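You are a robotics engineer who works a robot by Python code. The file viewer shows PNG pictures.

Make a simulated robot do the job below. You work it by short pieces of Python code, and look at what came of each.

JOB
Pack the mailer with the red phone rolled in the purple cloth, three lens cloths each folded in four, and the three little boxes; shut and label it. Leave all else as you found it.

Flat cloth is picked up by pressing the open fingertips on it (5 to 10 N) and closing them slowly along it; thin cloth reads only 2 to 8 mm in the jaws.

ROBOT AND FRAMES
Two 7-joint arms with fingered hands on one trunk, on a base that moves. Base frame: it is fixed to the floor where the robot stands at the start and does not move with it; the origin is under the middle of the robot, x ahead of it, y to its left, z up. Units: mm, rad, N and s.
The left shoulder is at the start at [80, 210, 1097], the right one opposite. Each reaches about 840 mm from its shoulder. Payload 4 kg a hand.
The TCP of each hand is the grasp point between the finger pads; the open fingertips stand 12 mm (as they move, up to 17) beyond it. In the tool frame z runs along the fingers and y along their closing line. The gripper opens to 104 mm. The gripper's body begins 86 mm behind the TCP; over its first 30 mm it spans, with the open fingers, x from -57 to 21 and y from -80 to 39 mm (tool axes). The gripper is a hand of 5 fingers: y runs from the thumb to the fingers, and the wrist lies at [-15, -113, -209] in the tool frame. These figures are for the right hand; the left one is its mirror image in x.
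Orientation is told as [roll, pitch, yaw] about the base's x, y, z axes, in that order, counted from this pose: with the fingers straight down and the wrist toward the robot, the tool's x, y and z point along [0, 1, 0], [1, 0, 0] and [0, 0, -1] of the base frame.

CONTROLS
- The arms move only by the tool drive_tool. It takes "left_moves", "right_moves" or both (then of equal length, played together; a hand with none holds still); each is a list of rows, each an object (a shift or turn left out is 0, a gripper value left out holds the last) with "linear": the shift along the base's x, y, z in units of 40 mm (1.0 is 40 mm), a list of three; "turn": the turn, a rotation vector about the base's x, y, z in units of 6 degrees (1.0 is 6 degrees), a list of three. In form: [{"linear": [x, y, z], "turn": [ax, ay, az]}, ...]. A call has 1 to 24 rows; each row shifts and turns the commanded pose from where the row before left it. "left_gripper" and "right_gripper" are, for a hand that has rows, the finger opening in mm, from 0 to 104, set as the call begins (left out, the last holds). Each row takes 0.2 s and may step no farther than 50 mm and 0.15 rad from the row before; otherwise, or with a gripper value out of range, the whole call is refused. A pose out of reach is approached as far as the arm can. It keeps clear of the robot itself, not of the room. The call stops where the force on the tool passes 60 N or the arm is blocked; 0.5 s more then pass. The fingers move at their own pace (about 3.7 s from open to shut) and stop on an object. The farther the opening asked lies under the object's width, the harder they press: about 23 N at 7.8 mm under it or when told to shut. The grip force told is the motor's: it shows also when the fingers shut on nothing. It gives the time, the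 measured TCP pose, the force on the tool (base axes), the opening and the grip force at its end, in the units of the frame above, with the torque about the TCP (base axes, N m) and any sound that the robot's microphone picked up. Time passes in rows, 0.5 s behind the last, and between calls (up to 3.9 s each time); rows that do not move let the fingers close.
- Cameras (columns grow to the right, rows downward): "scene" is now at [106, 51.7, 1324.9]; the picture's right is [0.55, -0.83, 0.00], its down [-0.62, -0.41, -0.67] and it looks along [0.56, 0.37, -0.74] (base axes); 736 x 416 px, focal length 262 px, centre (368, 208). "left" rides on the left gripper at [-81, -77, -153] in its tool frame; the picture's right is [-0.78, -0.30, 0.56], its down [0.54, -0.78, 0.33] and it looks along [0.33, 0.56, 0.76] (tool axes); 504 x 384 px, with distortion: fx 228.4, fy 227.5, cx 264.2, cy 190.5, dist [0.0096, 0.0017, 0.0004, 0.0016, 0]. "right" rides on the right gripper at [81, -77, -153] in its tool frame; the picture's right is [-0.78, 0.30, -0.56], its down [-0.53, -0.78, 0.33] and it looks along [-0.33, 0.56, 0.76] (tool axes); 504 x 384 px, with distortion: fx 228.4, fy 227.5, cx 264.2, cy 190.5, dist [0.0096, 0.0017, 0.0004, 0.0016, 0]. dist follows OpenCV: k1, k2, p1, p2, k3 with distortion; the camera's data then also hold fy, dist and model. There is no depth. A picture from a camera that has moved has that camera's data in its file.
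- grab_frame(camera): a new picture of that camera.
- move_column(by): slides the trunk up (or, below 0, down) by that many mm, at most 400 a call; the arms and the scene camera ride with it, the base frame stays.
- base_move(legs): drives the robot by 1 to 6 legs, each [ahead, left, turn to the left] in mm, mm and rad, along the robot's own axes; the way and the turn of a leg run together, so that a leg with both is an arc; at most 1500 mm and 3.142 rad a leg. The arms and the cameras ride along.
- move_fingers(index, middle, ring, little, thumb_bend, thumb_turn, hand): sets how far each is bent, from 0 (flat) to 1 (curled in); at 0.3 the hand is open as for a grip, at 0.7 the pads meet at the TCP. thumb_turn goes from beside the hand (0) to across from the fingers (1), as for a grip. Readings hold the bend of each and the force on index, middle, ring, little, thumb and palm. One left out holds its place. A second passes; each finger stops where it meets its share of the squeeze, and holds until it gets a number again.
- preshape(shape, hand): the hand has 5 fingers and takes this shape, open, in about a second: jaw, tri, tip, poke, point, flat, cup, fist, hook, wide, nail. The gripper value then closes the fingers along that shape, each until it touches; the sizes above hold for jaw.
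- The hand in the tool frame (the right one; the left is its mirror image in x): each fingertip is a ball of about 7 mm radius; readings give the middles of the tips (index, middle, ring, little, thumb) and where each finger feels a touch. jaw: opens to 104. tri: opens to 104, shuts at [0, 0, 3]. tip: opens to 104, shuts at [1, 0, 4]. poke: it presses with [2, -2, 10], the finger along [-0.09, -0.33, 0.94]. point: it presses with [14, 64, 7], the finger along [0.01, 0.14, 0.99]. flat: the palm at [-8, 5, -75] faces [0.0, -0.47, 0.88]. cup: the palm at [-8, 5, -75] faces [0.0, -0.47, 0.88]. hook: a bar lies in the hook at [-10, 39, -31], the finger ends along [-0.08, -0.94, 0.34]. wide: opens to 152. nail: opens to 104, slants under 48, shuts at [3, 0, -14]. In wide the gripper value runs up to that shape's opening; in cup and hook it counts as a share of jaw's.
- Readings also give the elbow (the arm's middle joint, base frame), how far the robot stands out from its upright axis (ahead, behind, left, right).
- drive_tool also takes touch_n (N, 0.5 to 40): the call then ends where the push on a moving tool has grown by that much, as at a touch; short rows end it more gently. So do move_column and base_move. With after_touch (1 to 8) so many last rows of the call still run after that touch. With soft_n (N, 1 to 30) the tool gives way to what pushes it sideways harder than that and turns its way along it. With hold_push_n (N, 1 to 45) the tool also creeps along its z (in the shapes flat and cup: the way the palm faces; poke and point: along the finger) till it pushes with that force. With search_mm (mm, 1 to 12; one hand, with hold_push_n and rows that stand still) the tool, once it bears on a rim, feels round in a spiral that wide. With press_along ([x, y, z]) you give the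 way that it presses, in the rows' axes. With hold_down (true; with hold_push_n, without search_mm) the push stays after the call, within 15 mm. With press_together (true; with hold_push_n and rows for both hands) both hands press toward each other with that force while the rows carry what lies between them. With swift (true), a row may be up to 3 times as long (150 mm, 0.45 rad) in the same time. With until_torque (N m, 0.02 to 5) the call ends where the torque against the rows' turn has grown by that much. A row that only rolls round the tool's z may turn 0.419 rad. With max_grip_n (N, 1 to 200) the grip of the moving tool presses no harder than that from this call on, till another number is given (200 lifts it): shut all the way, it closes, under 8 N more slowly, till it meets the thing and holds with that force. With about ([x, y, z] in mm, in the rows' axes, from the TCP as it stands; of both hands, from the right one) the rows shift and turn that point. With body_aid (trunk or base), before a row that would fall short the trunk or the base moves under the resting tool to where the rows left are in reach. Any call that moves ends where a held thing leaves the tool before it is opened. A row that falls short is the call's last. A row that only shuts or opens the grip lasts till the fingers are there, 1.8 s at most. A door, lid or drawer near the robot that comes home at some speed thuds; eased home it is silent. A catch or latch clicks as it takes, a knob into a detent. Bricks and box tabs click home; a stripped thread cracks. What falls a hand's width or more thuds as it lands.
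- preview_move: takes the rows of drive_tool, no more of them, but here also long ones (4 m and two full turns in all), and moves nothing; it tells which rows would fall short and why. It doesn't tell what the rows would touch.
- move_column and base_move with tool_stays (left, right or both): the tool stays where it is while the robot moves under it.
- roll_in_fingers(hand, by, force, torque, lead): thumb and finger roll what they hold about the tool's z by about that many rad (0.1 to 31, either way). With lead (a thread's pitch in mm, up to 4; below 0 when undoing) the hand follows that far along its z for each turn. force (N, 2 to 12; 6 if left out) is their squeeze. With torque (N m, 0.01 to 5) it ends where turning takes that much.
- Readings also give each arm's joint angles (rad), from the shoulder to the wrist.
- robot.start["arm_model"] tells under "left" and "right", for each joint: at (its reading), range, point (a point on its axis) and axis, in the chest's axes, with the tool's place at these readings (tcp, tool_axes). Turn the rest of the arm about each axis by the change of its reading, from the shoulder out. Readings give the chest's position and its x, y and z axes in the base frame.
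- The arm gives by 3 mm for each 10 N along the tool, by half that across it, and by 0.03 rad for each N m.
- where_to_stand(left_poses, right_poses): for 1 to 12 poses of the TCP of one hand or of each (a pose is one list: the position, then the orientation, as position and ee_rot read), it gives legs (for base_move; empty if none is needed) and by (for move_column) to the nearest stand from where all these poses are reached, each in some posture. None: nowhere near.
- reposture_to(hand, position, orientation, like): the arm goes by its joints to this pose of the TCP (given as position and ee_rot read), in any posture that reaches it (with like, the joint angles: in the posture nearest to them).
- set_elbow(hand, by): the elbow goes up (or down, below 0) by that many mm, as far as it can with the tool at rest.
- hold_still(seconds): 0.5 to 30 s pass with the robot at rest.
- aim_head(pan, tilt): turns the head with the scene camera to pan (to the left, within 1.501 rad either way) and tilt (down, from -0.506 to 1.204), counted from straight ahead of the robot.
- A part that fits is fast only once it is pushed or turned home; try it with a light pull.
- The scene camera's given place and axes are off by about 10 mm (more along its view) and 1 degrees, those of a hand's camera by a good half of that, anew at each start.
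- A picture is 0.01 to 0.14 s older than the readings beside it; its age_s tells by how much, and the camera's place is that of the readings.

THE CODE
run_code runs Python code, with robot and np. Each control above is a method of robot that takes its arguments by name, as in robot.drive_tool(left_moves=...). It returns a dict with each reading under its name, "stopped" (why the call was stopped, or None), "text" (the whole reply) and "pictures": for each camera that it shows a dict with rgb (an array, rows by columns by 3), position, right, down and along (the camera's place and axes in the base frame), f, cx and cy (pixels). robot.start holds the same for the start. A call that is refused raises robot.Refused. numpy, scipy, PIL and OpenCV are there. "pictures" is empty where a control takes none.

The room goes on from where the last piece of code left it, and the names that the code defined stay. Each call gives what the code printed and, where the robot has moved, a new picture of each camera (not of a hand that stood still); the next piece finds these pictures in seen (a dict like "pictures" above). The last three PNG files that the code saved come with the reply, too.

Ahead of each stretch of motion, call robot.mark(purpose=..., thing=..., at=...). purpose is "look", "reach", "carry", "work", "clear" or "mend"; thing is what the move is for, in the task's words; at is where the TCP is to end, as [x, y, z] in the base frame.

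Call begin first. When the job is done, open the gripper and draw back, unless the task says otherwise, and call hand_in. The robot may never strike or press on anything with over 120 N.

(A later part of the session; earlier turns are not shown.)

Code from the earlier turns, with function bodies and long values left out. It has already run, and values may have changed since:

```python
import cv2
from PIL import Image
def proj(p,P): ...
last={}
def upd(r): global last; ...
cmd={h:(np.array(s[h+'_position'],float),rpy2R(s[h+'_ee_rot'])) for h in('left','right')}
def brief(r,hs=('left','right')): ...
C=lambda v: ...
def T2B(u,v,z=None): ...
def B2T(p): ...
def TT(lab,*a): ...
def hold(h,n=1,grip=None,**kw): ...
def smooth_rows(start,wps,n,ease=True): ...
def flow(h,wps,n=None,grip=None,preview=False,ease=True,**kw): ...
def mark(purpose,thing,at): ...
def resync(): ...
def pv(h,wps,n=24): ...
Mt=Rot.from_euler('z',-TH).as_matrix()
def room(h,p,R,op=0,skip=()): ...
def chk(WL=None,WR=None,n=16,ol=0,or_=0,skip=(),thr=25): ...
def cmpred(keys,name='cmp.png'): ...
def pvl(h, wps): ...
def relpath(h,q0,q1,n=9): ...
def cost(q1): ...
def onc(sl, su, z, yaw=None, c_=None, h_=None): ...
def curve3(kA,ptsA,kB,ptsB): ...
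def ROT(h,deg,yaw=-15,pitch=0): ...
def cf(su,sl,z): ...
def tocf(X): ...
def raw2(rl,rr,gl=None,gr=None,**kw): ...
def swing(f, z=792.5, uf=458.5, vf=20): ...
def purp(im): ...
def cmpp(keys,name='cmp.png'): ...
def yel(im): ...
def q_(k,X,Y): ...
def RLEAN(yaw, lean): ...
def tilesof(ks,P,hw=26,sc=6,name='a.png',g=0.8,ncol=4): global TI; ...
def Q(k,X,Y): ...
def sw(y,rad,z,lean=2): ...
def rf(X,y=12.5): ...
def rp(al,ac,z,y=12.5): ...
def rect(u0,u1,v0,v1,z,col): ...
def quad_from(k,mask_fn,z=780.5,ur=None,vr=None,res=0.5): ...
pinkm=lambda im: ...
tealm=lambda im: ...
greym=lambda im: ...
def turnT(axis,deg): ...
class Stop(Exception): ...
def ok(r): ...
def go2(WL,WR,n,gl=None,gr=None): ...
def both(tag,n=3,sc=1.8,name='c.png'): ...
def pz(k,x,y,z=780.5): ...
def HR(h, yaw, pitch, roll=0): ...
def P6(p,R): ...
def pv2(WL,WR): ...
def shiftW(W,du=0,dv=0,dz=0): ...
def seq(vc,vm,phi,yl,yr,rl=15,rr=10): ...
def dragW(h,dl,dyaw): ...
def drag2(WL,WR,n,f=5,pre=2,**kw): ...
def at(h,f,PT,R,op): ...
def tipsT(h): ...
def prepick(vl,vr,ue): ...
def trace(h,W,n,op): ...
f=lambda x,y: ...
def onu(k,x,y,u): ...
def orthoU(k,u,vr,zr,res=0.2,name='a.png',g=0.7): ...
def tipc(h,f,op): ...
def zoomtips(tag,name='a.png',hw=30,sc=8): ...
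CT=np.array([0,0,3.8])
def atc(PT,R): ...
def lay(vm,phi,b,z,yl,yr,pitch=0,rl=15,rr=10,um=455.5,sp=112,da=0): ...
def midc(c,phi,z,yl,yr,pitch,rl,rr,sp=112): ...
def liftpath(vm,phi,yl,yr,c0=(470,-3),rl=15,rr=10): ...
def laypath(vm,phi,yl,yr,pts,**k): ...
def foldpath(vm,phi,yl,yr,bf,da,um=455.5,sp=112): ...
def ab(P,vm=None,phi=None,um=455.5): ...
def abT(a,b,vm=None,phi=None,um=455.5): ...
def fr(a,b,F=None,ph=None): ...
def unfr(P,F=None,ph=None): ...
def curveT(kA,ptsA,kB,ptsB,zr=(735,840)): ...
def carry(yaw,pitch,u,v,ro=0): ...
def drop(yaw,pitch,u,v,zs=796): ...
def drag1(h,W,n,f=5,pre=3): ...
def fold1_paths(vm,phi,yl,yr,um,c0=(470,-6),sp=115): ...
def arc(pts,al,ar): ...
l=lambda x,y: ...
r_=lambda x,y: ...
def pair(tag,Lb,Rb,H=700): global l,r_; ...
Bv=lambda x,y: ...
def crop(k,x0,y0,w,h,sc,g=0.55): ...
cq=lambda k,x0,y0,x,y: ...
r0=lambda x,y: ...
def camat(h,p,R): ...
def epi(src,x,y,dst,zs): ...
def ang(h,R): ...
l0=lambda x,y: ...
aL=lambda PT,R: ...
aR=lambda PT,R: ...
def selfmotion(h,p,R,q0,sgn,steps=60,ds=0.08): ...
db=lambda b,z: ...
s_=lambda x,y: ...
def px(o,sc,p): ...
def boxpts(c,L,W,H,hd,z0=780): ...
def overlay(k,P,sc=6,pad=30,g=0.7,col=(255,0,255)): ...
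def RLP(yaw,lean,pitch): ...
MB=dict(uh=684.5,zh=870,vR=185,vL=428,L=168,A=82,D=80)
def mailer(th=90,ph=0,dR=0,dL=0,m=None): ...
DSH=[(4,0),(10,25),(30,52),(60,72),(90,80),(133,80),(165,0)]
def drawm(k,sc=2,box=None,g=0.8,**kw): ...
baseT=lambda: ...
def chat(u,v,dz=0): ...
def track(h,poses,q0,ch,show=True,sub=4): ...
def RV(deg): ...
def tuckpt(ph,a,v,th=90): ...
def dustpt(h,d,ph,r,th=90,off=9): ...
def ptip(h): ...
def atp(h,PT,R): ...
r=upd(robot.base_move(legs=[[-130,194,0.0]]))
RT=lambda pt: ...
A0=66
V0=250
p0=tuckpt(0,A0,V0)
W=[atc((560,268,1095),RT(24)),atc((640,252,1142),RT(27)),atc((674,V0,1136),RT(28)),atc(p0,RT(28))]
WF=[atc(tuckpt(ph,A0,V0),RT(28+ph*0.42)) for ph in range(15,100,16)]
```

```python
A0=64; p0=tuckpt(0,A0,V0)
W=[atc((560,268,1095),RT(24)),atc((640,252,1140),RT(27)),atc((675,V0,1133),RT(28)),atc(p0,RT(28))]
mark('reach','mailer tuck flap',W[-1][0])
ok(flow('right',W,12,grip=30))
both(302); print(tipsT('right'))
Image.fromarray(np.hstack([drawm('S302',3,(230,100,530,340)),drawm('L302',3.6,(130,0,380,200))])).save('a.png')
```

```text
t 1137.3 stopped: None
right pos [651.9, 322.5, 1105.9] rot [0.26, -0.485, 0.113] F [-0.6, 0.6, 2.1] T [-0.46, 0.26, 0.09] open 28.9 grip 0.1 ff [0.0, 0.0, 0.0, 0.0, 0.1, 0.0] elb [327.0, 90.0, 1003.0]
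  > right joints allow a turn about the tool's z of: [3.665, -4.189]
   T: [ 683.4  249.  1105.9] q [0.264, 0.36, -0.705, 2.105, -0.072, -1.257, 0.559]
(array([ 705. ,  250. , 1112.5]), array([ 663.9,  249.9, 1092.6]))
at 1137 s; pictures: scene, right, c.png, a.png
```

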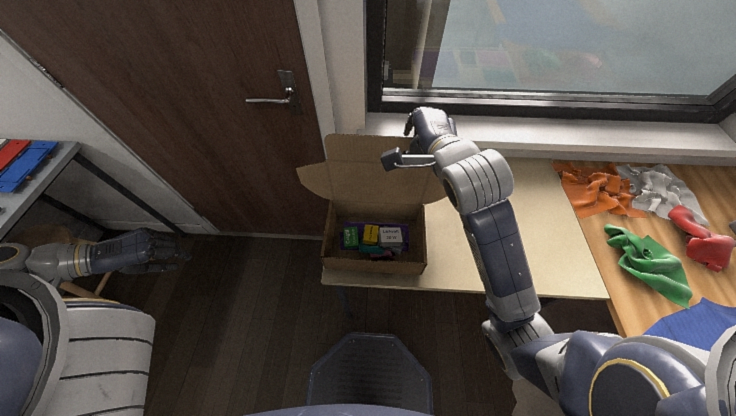

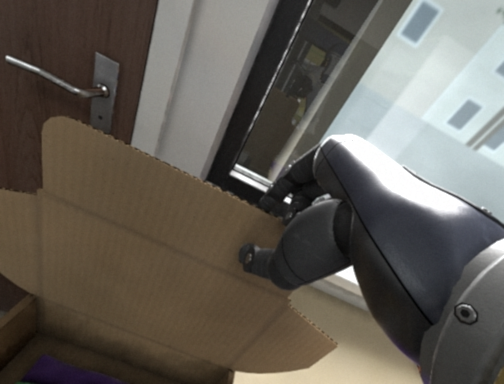

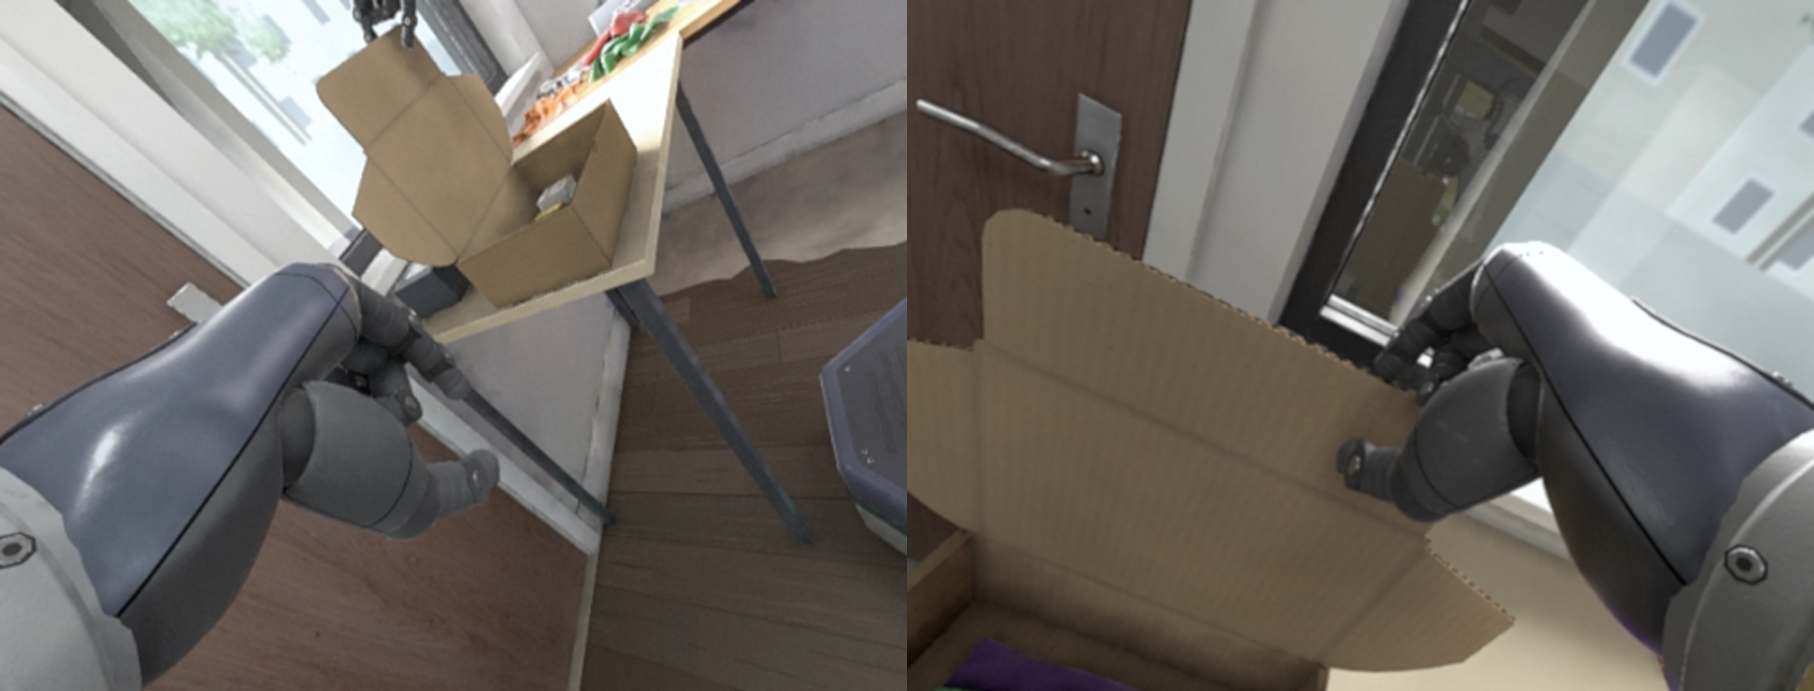

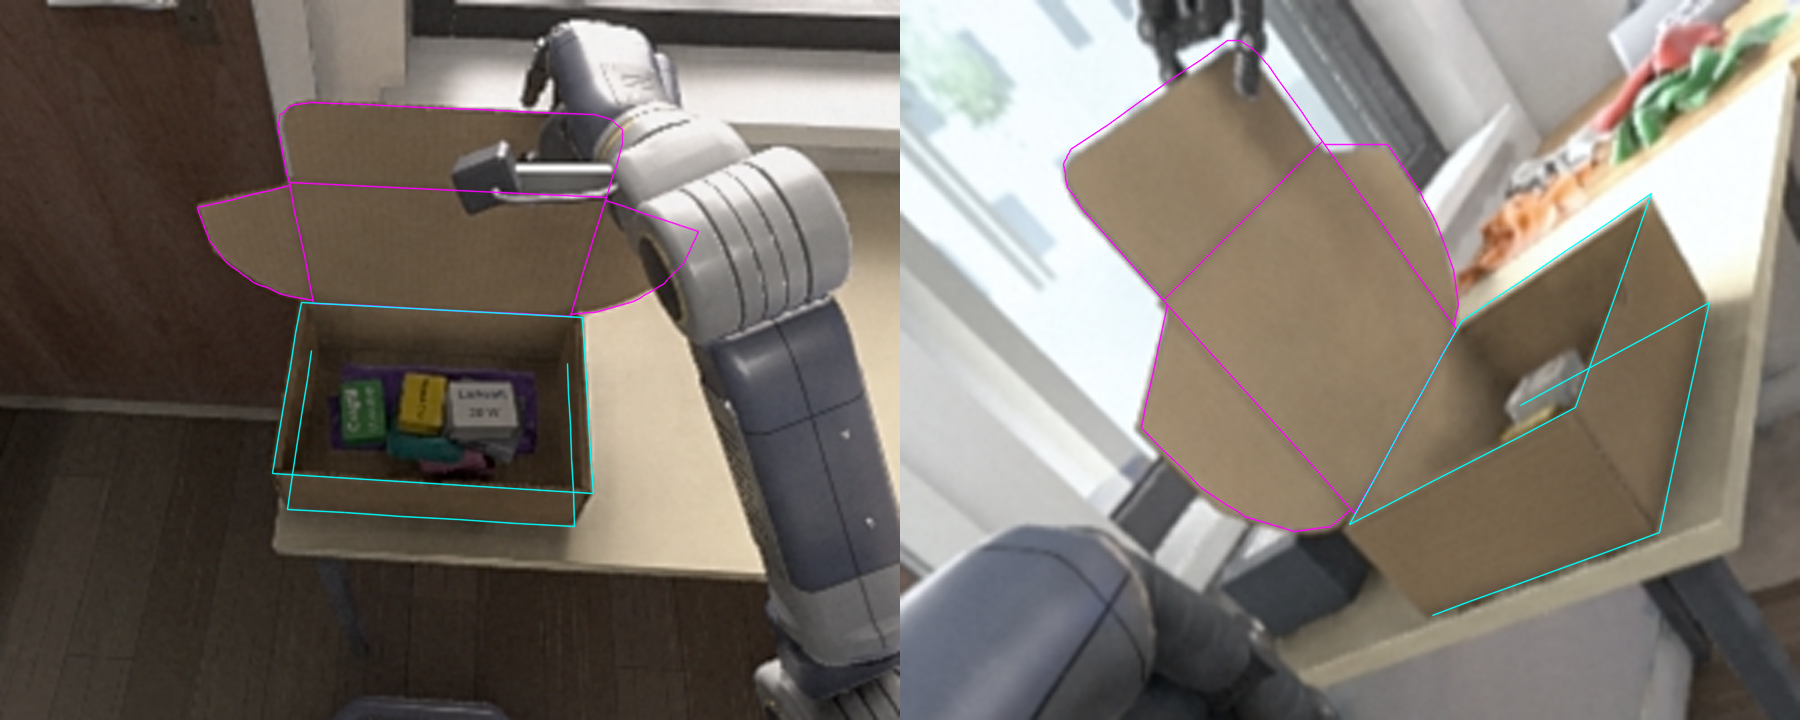

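```python
A0=61.5
mark('work','mailer tuck flap',atc(tuckpt(95,A0,V0),RT(68))[0])
r=ok(flow('right',[atc(tuckpt(0,A0,V0),RT(28))],2,grip=0,max_grip_n=8))
r=hold('right',4); print(tipsT('right'))
both(303)
Image.fromarray(np.hstack([drawm('S303',3,(230,100,530,340)),drawm('L303',3.6,(130,0,380,200))])).save('a.png')
```

```text
t 1138.2 stopped: None
right pos [651.8, 322.7, 1104.1] rot [0.26, -0.485, 0.113] F [-0.1, -0.2, 2.0] T [-0.38, 0.18, 0.16] open 7.9 grip 0.1 ff [0.0, 0.1, 0.0, 0.0, 0.0, 0.0] elb [324.0, 90.0, 1003.0]
  > right joints allow a turn about the tool's z of: [3.665, -4.189]
   T: [ 683.3  249.2 1104.1] q [0.265, 0.353, -0.707, 2.103, -0.075, -1.248, 0.555]
t 1139.5 stopped: None
right pos [651.4, 322.4, 1103.5] rot [0.26, -0.482, 0.113] F [-0.6, -1.7, 2.1] T [-0.27, 0.35, 0.28] open 2.1 grip 7.9 ff [7.0, 0.0, 0.1, 0.0, 7.4, 0.1] elb [324.0, 90.0, 1003.0]
  > right joints allow a turn about the tool's z of: [3.665, -4.189]
(array([ 687.2,  251.5, 1102.1]), array([ 674.4,  250.4, 1095.2]))
at 1140 s; pictures: scene, right, c.png, a.png
```

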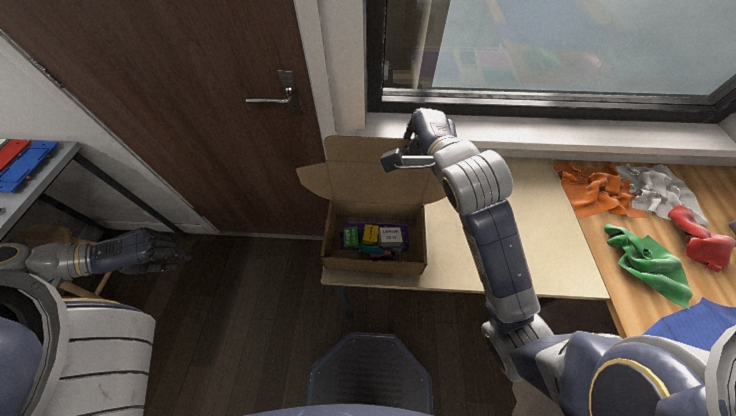

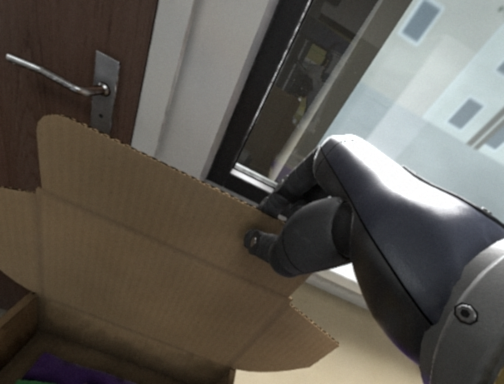

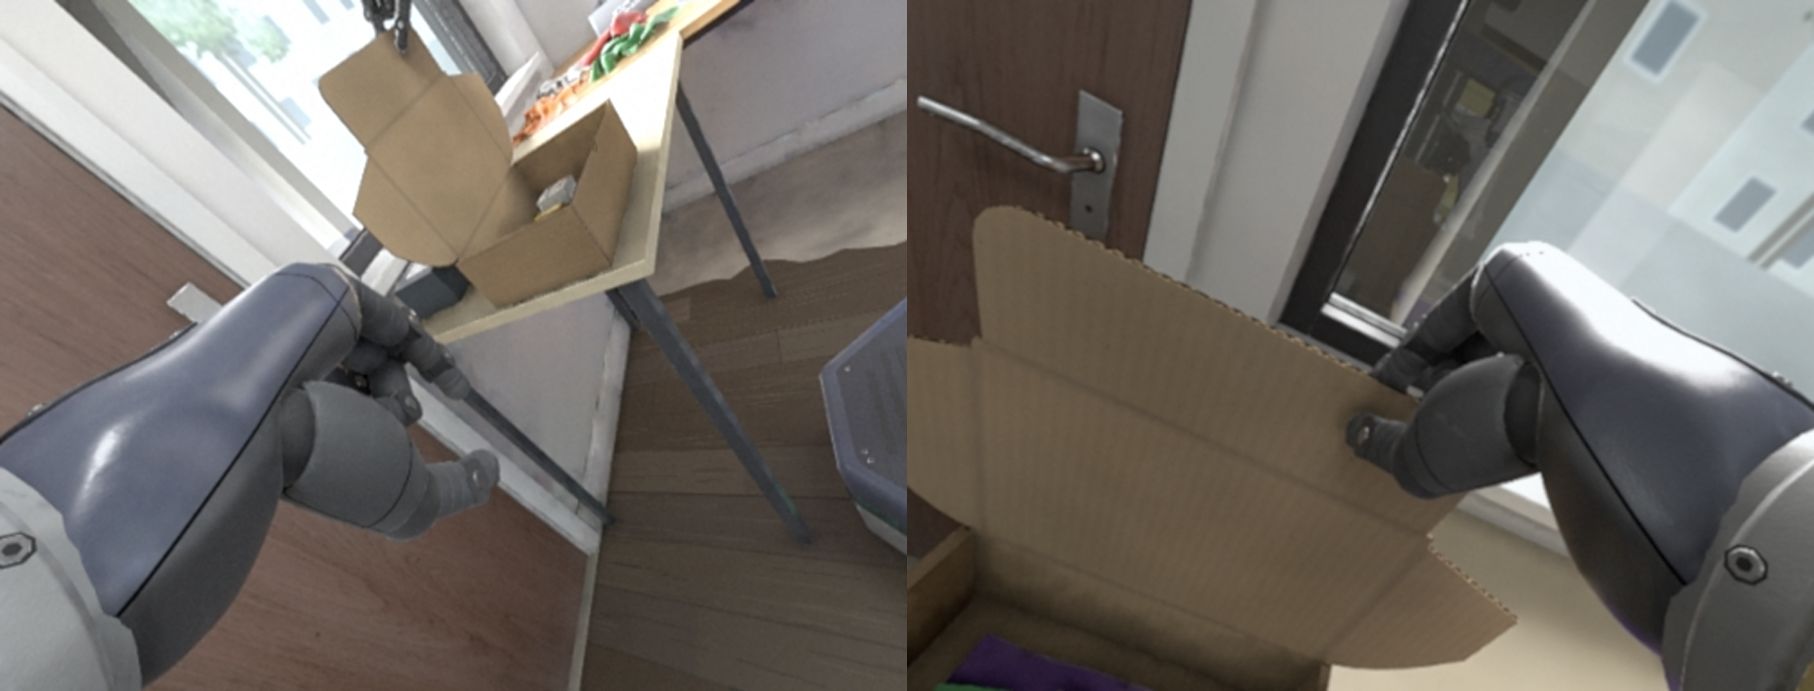

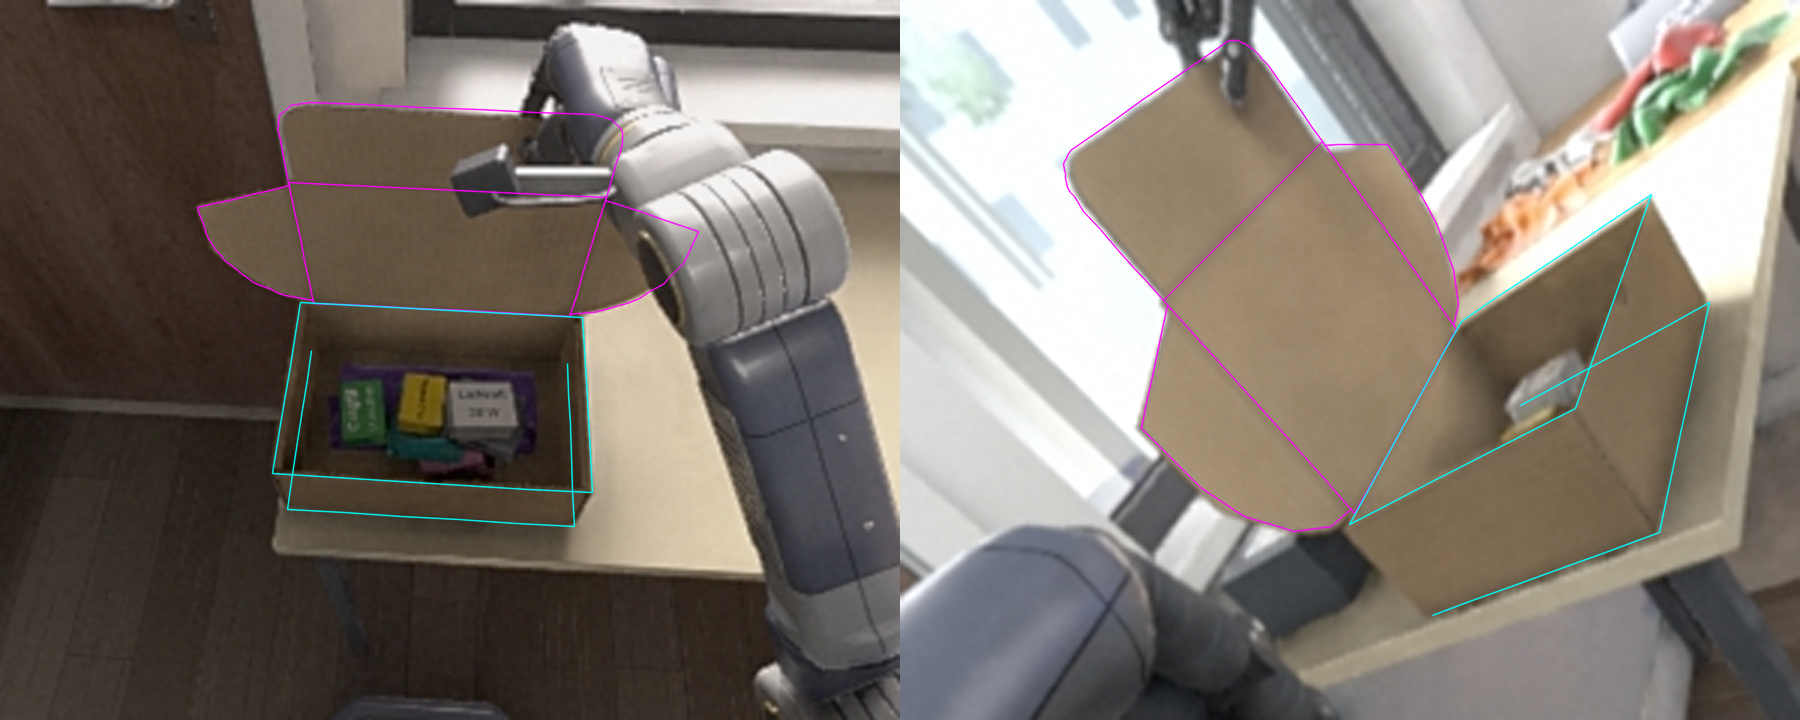

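```python
WF=[atc(tuckpt(ph,A0-1.5,V0),RT(28+ph*0.5)) for ph in (12,24,36,48)]
r=flow('right',WF,6); print(tipsT('right'))
both(304)
Image.fromarray(np.hstack([drawm('S304',3,(230,100,530,340),ph=48),drawm('L304',3.6,(130,0,380,200),ph=48)])).save('a.png')
```

```text
t 1141.2 stopped: None
right pos [602.9, 317.2, 1088.4] rot [0.264, -0.913, 0.113] F [-3.0, 0.5, 12.3] T [-0.52, 0.49, 0.23] open 1.9 grip 8.6 ff [10.2, 0.1, 0.1, 0.0, 7.4, 0.0] elb [123.0, 126.0, 1012.0]
  > right joints allow a turn about the tool's z of: [0.175, -5.76]
   T: [ 634.1  249.1 1088.4] q [0.293, -0.34, -0.635, 2.154, -0.351, -0.298, 0.297]
(array([ 642. ,  250.8, 1091.1]), array([ 629.5,  250.6, 1082. ]))
at 1141 s; pictures: scene, right, c.png, a.png
```

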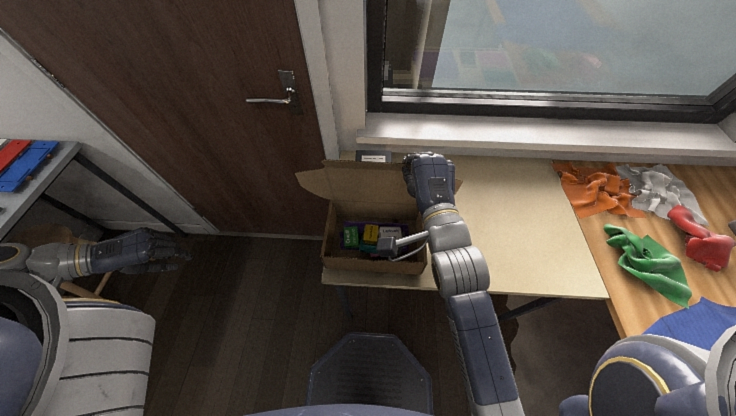

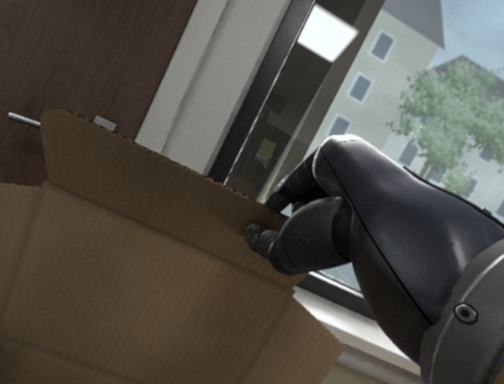

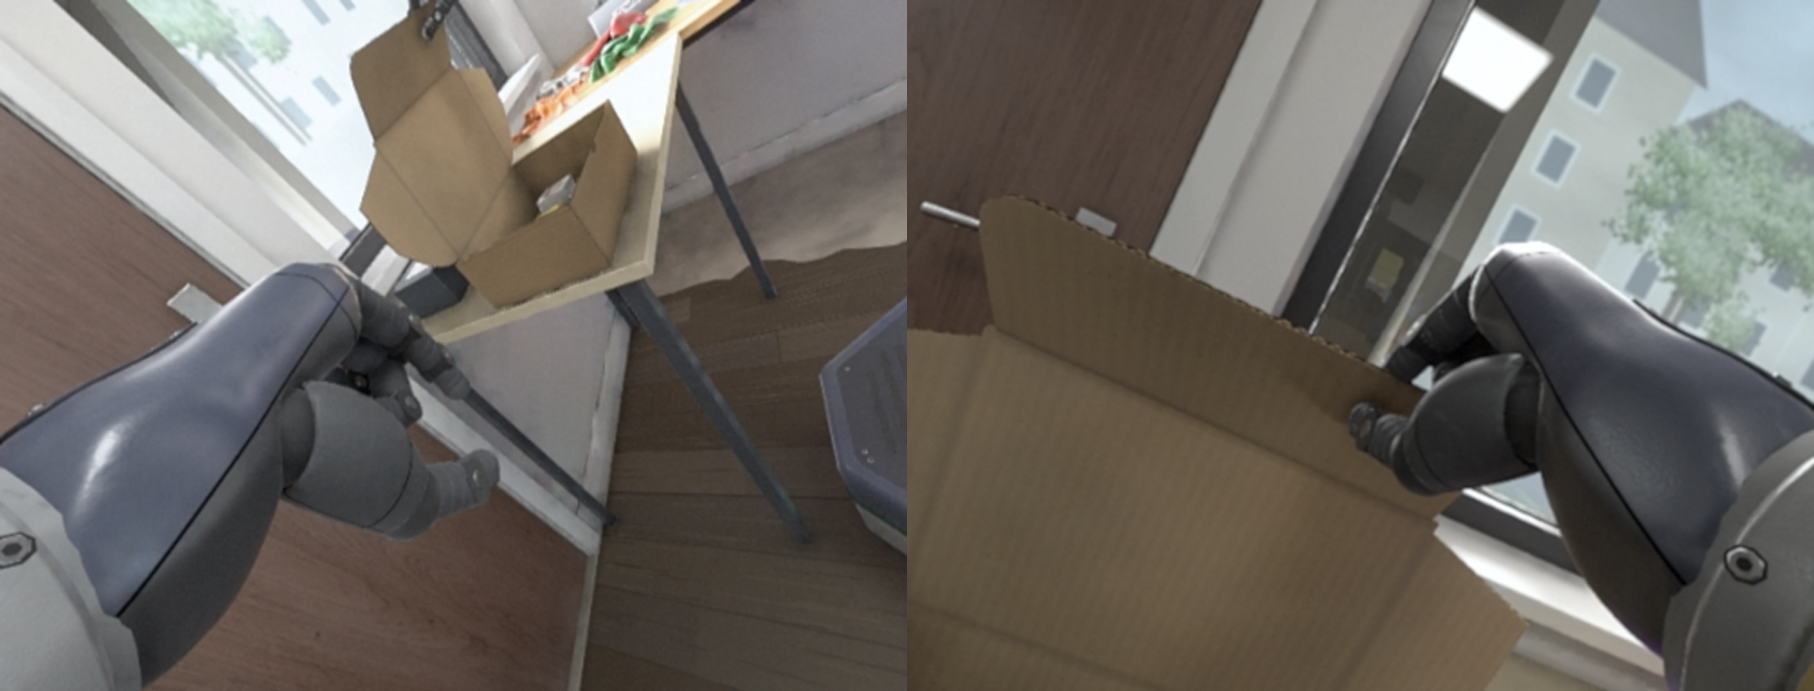

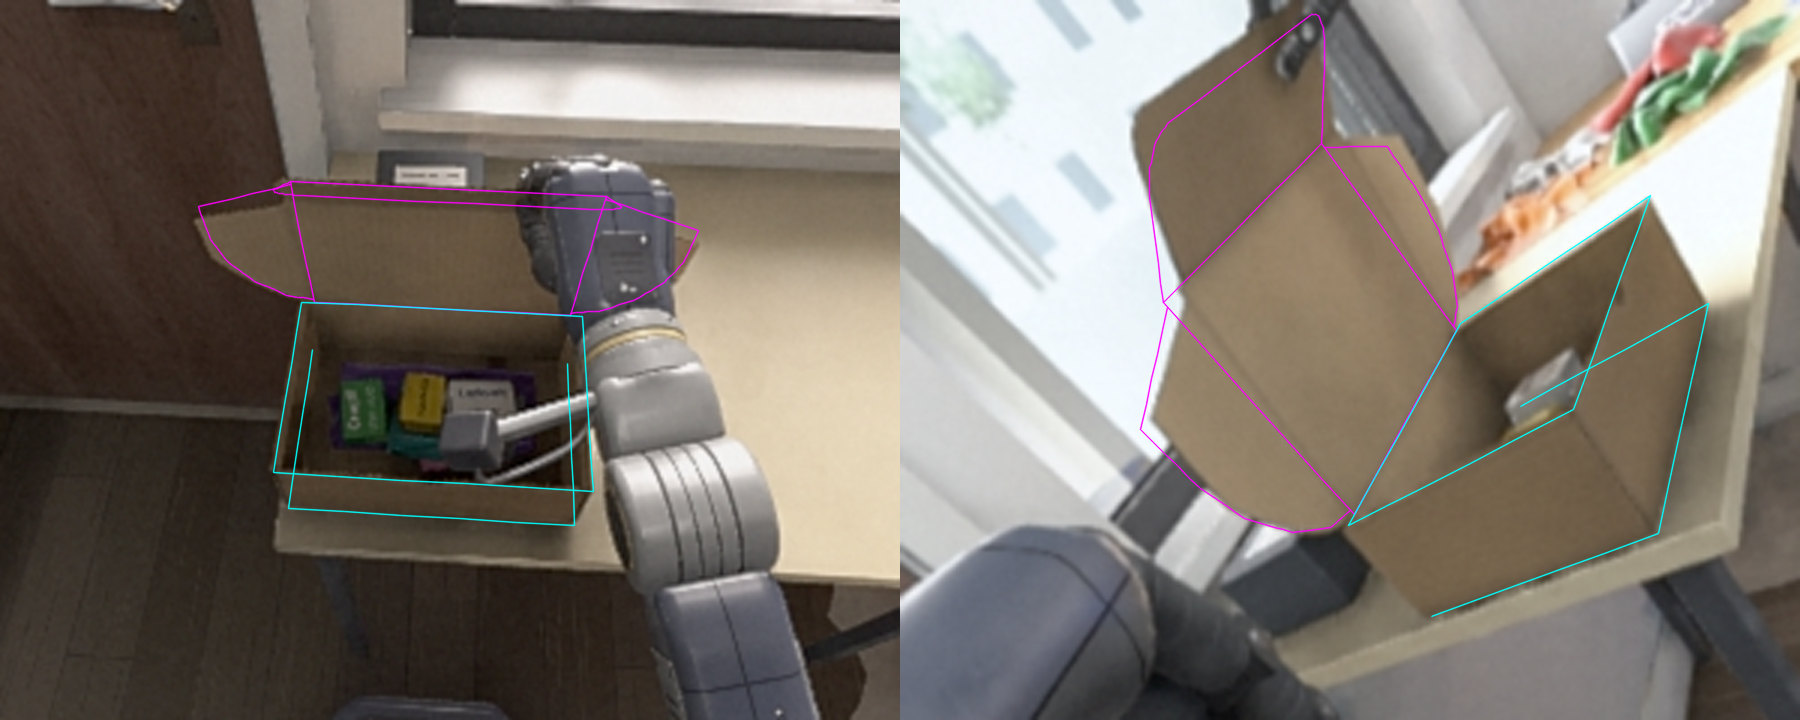

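```python
from scipy.optimize import least_squares
MB['A']=79
def feats(**kw):
    m=mailer(**kw); return dict(cR=m['lid'][1],cL=m['lid'][2],dR=m['dR'][5],dL=m['dL'][5],tR=(m['tuck'][2]+m['tuck'][3])/2,tL=(m['tuck'][6]+m['tuck'][7])/2)
def fitm(obs,free,**x0):
    def res(x):
        k=dict(x0); k.update(dict(zip(free,x))); F=feats(**k)
        return np.concatenate([proj(C(v),T2B(*F[n]))[0]-np.array(p) for v,n,p in obs])
    s=least_squares(res,[x0[k] for k in free]); print(dict(zip(free,s.x.round(1))),'res',np.abs(s.fun).round(1)); x0.update(dict(zip(free,s.x))); return x0
lp=lambda x,y:px((130,0),3.6,(x-900,y))
st=fitm([('L304','cL',lp(1183,283)),('L304','dL',lp(1152,413)),('L304','dR',lp(1398,136)),('L304','cR',lp(1335,137)),('L304','tL',lp(1133,125)),('R304','tL',f(988-907,200)),('R304','cL',f(997-907,330)),('R304','cR',f(1437-907,520))],['th','ph'],th=85,ph=30,dR=0,dL=0)
print(last['right_touch'],last['right_fingertips'])
```

```text
{'th': np.float64(84.8), 'ph': np.float64(26.4)} res [1.4 1.7 0.2 2.1 0.1 0.2 0.1 2.  0.2 3.6 0.5 1.9 3.1 1.3 1.7 0.2]
[[2.9, 8.4, -16.7], None, None, None, [0.4, -1.9, 3.6]] [[0.4, 7.0, 4.9], [-8.7, -2.3, -59.3], [-25.3, -5.2, -64.7], [-36.2, -6.2, -71.6], [1.4, -7.8, 0.7]]
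at 1141 s; pictures: none, as the robot has not moved
```

```python
WF=[atc(tuckpt(ph,59,V0),RT(pt)) for ph,pt in ((62,57),(76,62),(90,67),(104,71))]
if flow('right',WF,7,preview=True):
    r=flow('right',WF,7); print(tipsT('right'),last['right_touch'])
both(305)
Image.fromarray(np.hstack([drawm('S305',3,(230,100,530,340),ph=95),drawm('L305',3.6,(130,0,380,200),ph=95)])).save('a.png')
```

```text
7 rows, max step 10 mm 0.058 rad: every row is in reach
t 1143.0 stopped: None
right pos [590.1, 316.0, 1032.6] rot [0.277, -1.255, 0.096] F [-1.5, -0.5, 10.0] T [-0.39, -0.22, 0.44] open 1.2 grip 7.9 ff [15.7, 0.0, 0.1, 0.0, 6.9, 0.0] elb [88.0, 148.0, 1031.0]
  > right joints allow a turn about the tool's z of: [0.175, -2.618]
   T: [ 621.2  249.3 1032.6] q [0.389, -0.478, -0.539, 1.766, -0.356, 0.56, 0.208]
(array([ 627.8,  251. , 1037.8]), array([ 620.4,  250.5, 1023.4])) [[0.6, 3.2, 5.8], None, None, None, [1.6, -12.2, -20.4]]
at 1143 s; pictures: scene, right, c.png, a.png
```

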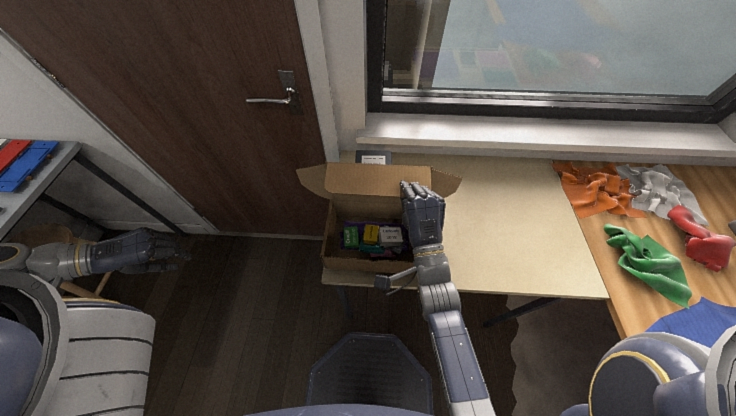

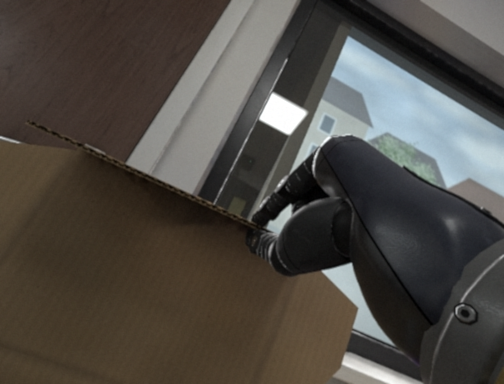

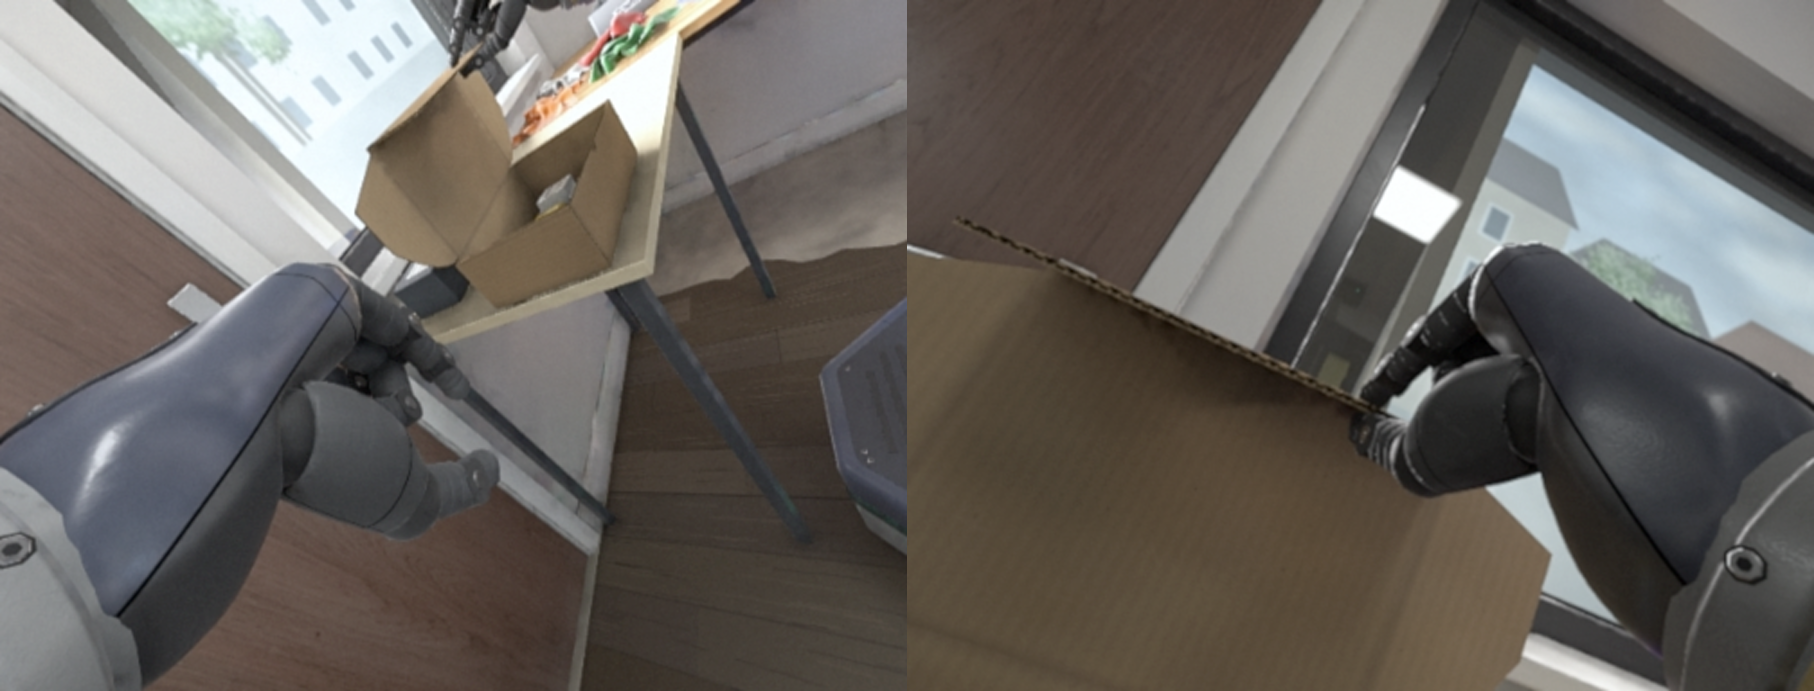

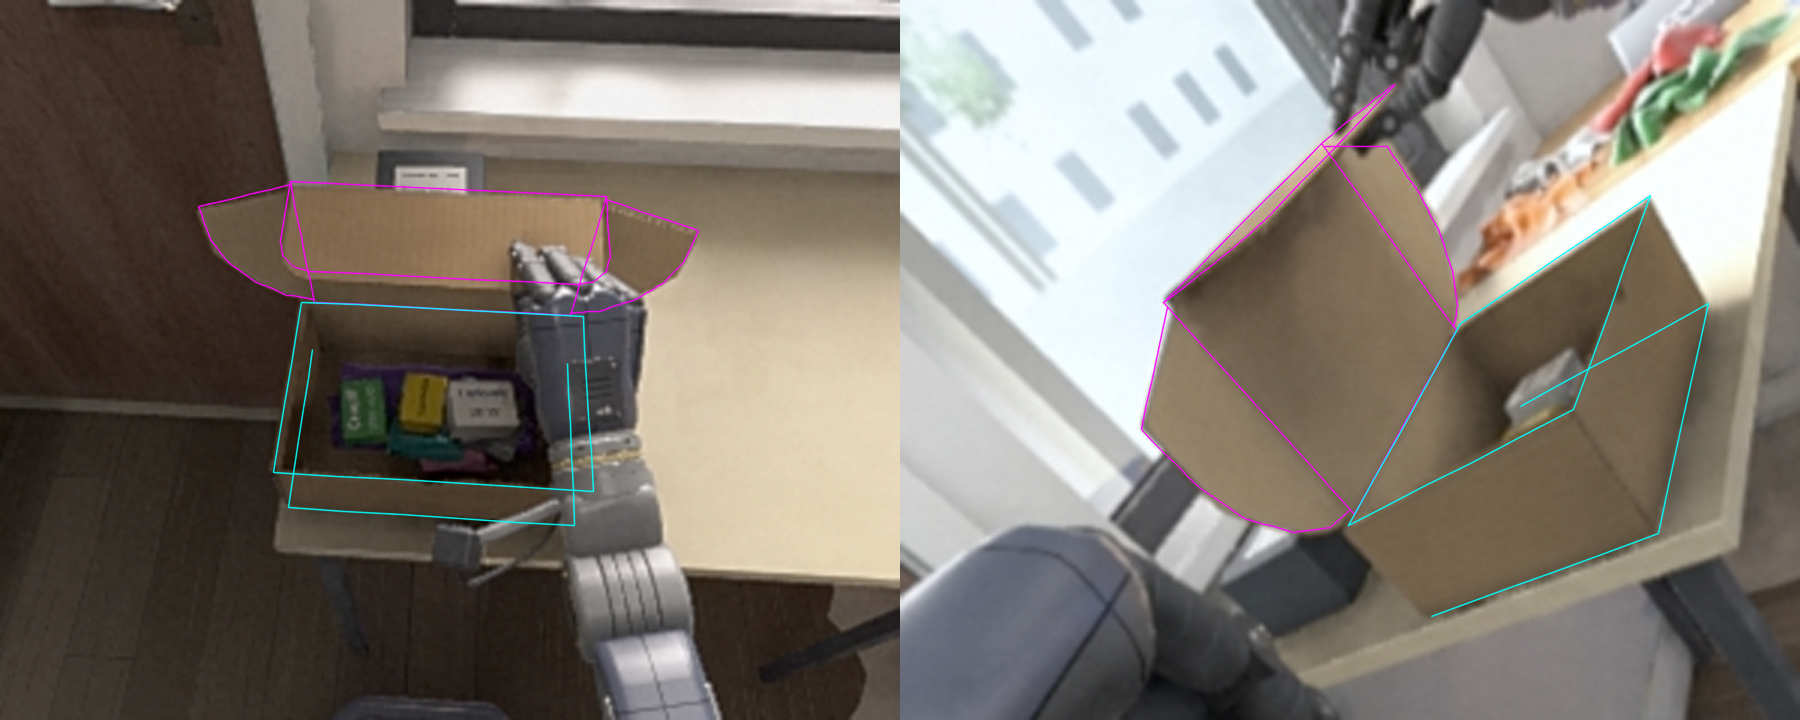

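```python
mark('reach','mailer left dust flap',T2B(690,520,900))
r=upd(robot.preshape(shape='point',hand='left')); brief(r); print(last['left_fingertips'],last['left_bend'])
PTIP={'left':np.array(last['left_fingertips'][0],float)}; PTIP['right']=PTIP['left']*[-1,1,1]
def ptip(h): return PTIP[h]
def dpath(h,angs,r=82,d=58,th=90):
    s=-1 if h=='left' else 1; out=[]
    for ph in angs:
        off=np.interp(ph,[0,20,40],[30,17,9]); yw=np.interp(ph,[0,60,130],[50,48,42])
        out.append(atp(h,dustpt(h,d,ph,r,th,off),HR(h,s*yw,50,15)))
    return out
RL0=HR('left',-50,50,15)
WA=[atp('left',(640,650,952),HR('left',-54,40,10)),atp('left',(714,535,952),RL0)]+dpath('left',[0])
flow('left',WA,12,preview=True); print(pv('left',WA+dpath('left',range(20,135,15))))
chk(WA+dpath('left',range(20,135,15)),None,24,0,2,skip=('dustL','lid'))
print(B2T(WA[-1][0]), (Mt@RL0@np.array([0,0.14,0.99])).round(2).tolist())
```

```text
t 1144.6 stopped: None
left pos [375.2, 789.1, 930.6] rot [0.002, -0.44, -0.97] F [0.1, -2.2, 0.5] T [0.19, -0.2, 0.0] open 0.0 grip 0.0 ff [0.0, 0.1, 0.0, 0.0, 0.0, 0.0] elb [66.0, 748.0, 1119.0]
right pos [590.3, 315.9, 1032.4] rot [0.277, -1.255, 0.096] F [-1.1, -1.6, 9.5] T [-0.39, -0.19, 0.39] open 1.6 grip 8.6 ff [14.6, 0.1, 0.0, 0.0, 6.6, 0.0] elb [88.0, 148.0, 1031.0]
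[[-14.1, 67.0, -1.4], [9.7, -8.1, -52.3], [25.7, -10.9, -57.7], [37.2, -9.6, -60.1], [-26.6, 36.9, -25.5]] [0.25, 0.96, 0.97, 0.95, 0.0, 0.31]
12 rows, max step 38 mm 0.072 rad: left hand would fall short: row 8, 9 (row 8: joint 1 at its end (1 is at the shoulder); short by 4.0 mm and 0.0 rad; another posture of the arm reaches the last pose; with body_aid the robot looks for a place from which the rows are in reach)
left fingertips at the last pose, as now bent (base frame): [[657.0, 562.0, 952.0], [606.0, 634.0, 922.0], [612.0, 649.0, 919.0], [620.0, 658.0, 918.0], [621.0, 577.0, 948.0]]
left hand would fall short: row 12 (row 12: joint 1 at its end (1 is at the shoulder); short by 10.0 mm and 0.017 rad; another posture of the arm reaches the last pose; w
hand-hand min (153, 25, 25) row 24 | tcp dist [529, 514, 495, 477, 459, 431, 393, 353, 308, 301, 280, 245, 223]
   left {'leftw': ((10, 4), 23)}
   right {}
[687.6 518.2 897.9] [0.44, -0.74, -0.51]
at 1145 s; pictures: scene, left
```

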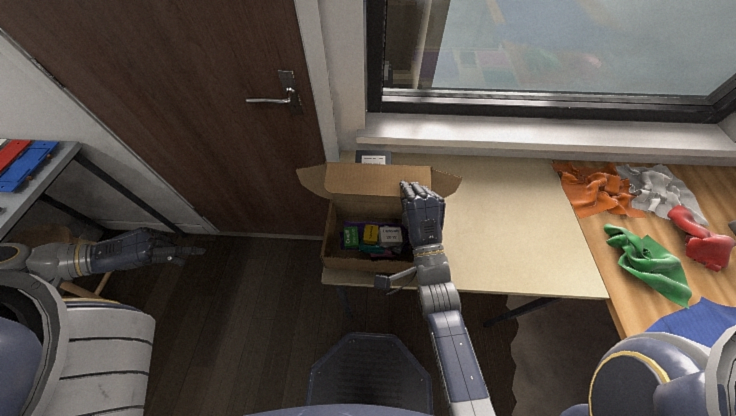

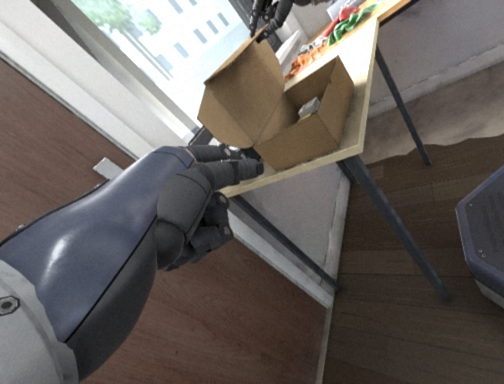

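```python
from matplotlib.path import Path as MPath
```

```text
Traceback (most recent call last):
  File "code558", line 1, in <module>
    from matplotlib.path import Path as MPath
ModuleNotFoundError: No module named 'matplotlib'
at 1145 s; pictures: none, as the robot has not moved
```

```python
def psph(h):
    S=[]
    for s in np.linspace(0,1,8): S.append([*(np.array([-14.1,67,-1.4])*(1-s)+np.array([-10,48,-72])*s),7.3+4*s])
    for s in np.linspace(0,1,8): S.append([*(np.array([-26.6,36.9,-25.5])*(1-s)+np.array([-10,-22,-85])*s),8.5+10*s])
    S+=[[9,40,-25,10],[26,38,-30,10],[42,32,-38,10],[9,8,-30,9],[26,5,-35,9],[40,5,-42,9]]
    S=np.array(S)
    if h=='right': S[:,0]*=-1
    return S
DP=np.array(DSH,float)
def poly_dist(P,x):
    d=min(np.linalg.norm(x-(a+(b-a)*np.clip((x-a)@(b-a)/((b-a)@(b-a)),0,1))) for a,b in zip(P,np.roll(P,-1,0)))
    return 0. if cv2.pointPolygonTest(P.astype(np.float32),(float(x[0]),float(x[1])),False)>=0 else d
def flapgap(h,pose,S,ph,th=90):
    p,R=pose; X=(p+S[:,:3]@R.T)@Mt.T
    o=dustpt(h,0,ph,0,th,0); e=dustpt(h,0,ph,1,th,0)-o; w=dustpt(h,1,ph,0,th,0)-o; n=dustpt(h,0,ph,0,th,1)-o
    g=[]
    for x,r in zip(X,S[:,3]):
        y=x-o; dd=poly_dist(DP,np.array([y@e,y@w])); nn=y@n
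        g.append((nn if dd==0 else np.hypot(nn,dd))-r-1.5)
    return min(g),int(np.argmin(g))
def dpose(h,ph,R,d=58,r=85,th=90,gap=0):
    S=psph(h)
    for off in np.arange(90,0,-1.):
        P=atp(h,dustpt(h,d,ph,r,th,off),R); g,i=flapgap(h,P,S,ph,th)
        if g<=gap: return P,off,i
RLd=HR('left',-46,46,0)
WD=[]
for ph in (0,15,30,45,60,75,90,105,120,135):
    P,off,i=dpose('left',ph,RLd,d=np.interp(ph,[0,40],[66,60])); WD.append(P); print(ph,off,i,B2T(P[0]+P[1]@ptip('left')))
tip0=B2T(WD[0][0]+RLd@ptip('left'))
WA=[atp('left',(610,630,955),HR('left',-50,38,0)),atp('left',tip0+[-8,32,0],RLd),WD[0]]
flow('left',WA,12,preview=True); print(pv('left',WA+WD[1:]))
print([np.round(flapgap('left',x,psph('left'),0)[0]) for x in smooth_rows(cmd['left'],WA,12)[2]])
```

```text
0 42.0 8 [726.5 494.  955. ]
15 17.0 2 [684.4 494.  955. ]
30 13.0 2 [665.  487.8 955. ]
45 8.0 0 [647.7 476.1 955. ]
60 8.0 0 [636.5 464.9 955. ]
75 8.0 0 [628.6 451.3 955. ]
90 8.0 0 [624.5 436.  955. ]
105 8.0 0 [624.5 420.2 955. ]
120 8.0 0 [628.5 404.9 955. ]
135 8.0 0 [636.4 391.2 955. ]
12 rows, max step 33 mm 0.066 rad: every row is in reach
every row is in reach
[np.float64(264.0), np.float64(249.0), np.float64(220.0), np.float64(192.0), np.float64(164.0), np.float64(138.0), np.float64(111.0), np.float64(84.0), np.float64(59.0), np.float64(40.0), np.float64(29.0), np.float64(10.0), np.float64(-0.0)]
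at 1145 s; pictures: scene
```

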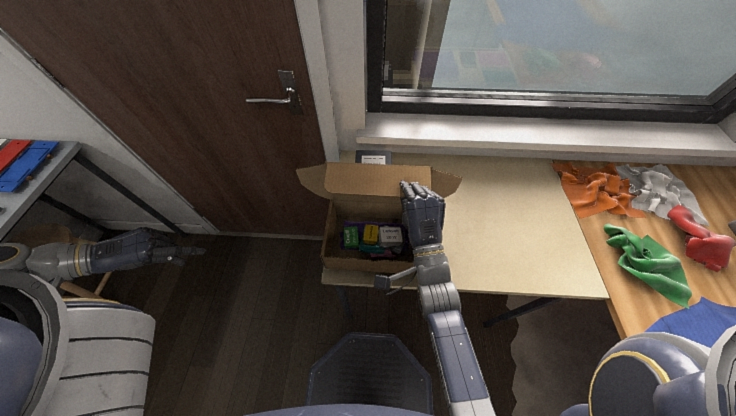

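```python
WD={}
for ph in (0,15,30,45,60,75,90,105,120,135):
    P,off,i=dpose('left',ph,RLd,d=np.interp(ph,[0,25,60],[71,69,62]),r=90); WD[ph]=P; print(ph,off,i,B2T(P[0]+P[1]@ptip('left')))
tip0=B2T(WD[0][0]+RLd@ptip('left'))
WA=[atp('left',(610,630,958),HR('left',-50,38,0)),atp('left',tip0+[-2,32,0],RLd),atp('left',tip0+[6,1,0],RLd)]
print([int(flapgap('left',x,psph('left'),0)[0]) for x in smooth_rows(cmd['left'],WA,12)[2]])
if flow('left',WA,12,preview=True):
    mark('reach','mailer left dust flap',WA[-1][0])
    ok(flow('left',WA,12))
    both(306); print(tipsT('left'))
    Image.fromarray(np.hstack([drawm('S306',3,(230,100,530,340),ph=99,th=89),drawm('L306',1.875,ph=99,th=89)])).save('a.png')
```

```text
0 20.0 2 [704.5 499.  960. ]
15 15.0 2 [680.9 499.3 960. ]
30 11.0 2 [660.  492.4 960. ]
45 8.0 0 [644.2 479.6 960. ]
60 8.0 0 [634.8 465.9 960. ]
75 8.0 0 [626.7 451.8 960. ]
90 8.0 0 [622.5 436.  960. ]
105 8.0 0 [622.5 419.7 960. ]
120 8.0 0 [626.8 403.9 960. ]
135 8.0 0 [635.  389.8 960. ]
[264, 249, 221, 194, 168, 142, 117, 91, 64, 40, 21, 11, 4]
12 rows, max step 31 mm 0.063 rad: every row is in reach
t 1147.5 stopped: None
left pos [625.4, 614.4, 910.9] rot [0.0, -0.799, -0.696] F [-0.1, -0.2, -0.2] T [-0.1, 0.02, -0.13] open 0.0 grip 0.0 ff [0.0, 0.1, 0.0, 0.0, 0.1, 0.0] elb [175.0, 689.0, 1033.0]
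  > left joints allow a turn about the tool's z of: [0.349, -0.873]
   T: [689.  542.1 910.9] q [-1.71, -0.555, 1.735, 1.182, 2.142, -1.004, -1.782]
(array([710.2, 500.6, 956. ]), array([677.3, 527.3, 952. ]))
at 1147 s; pictures: scene, left, c.png, a.png
```

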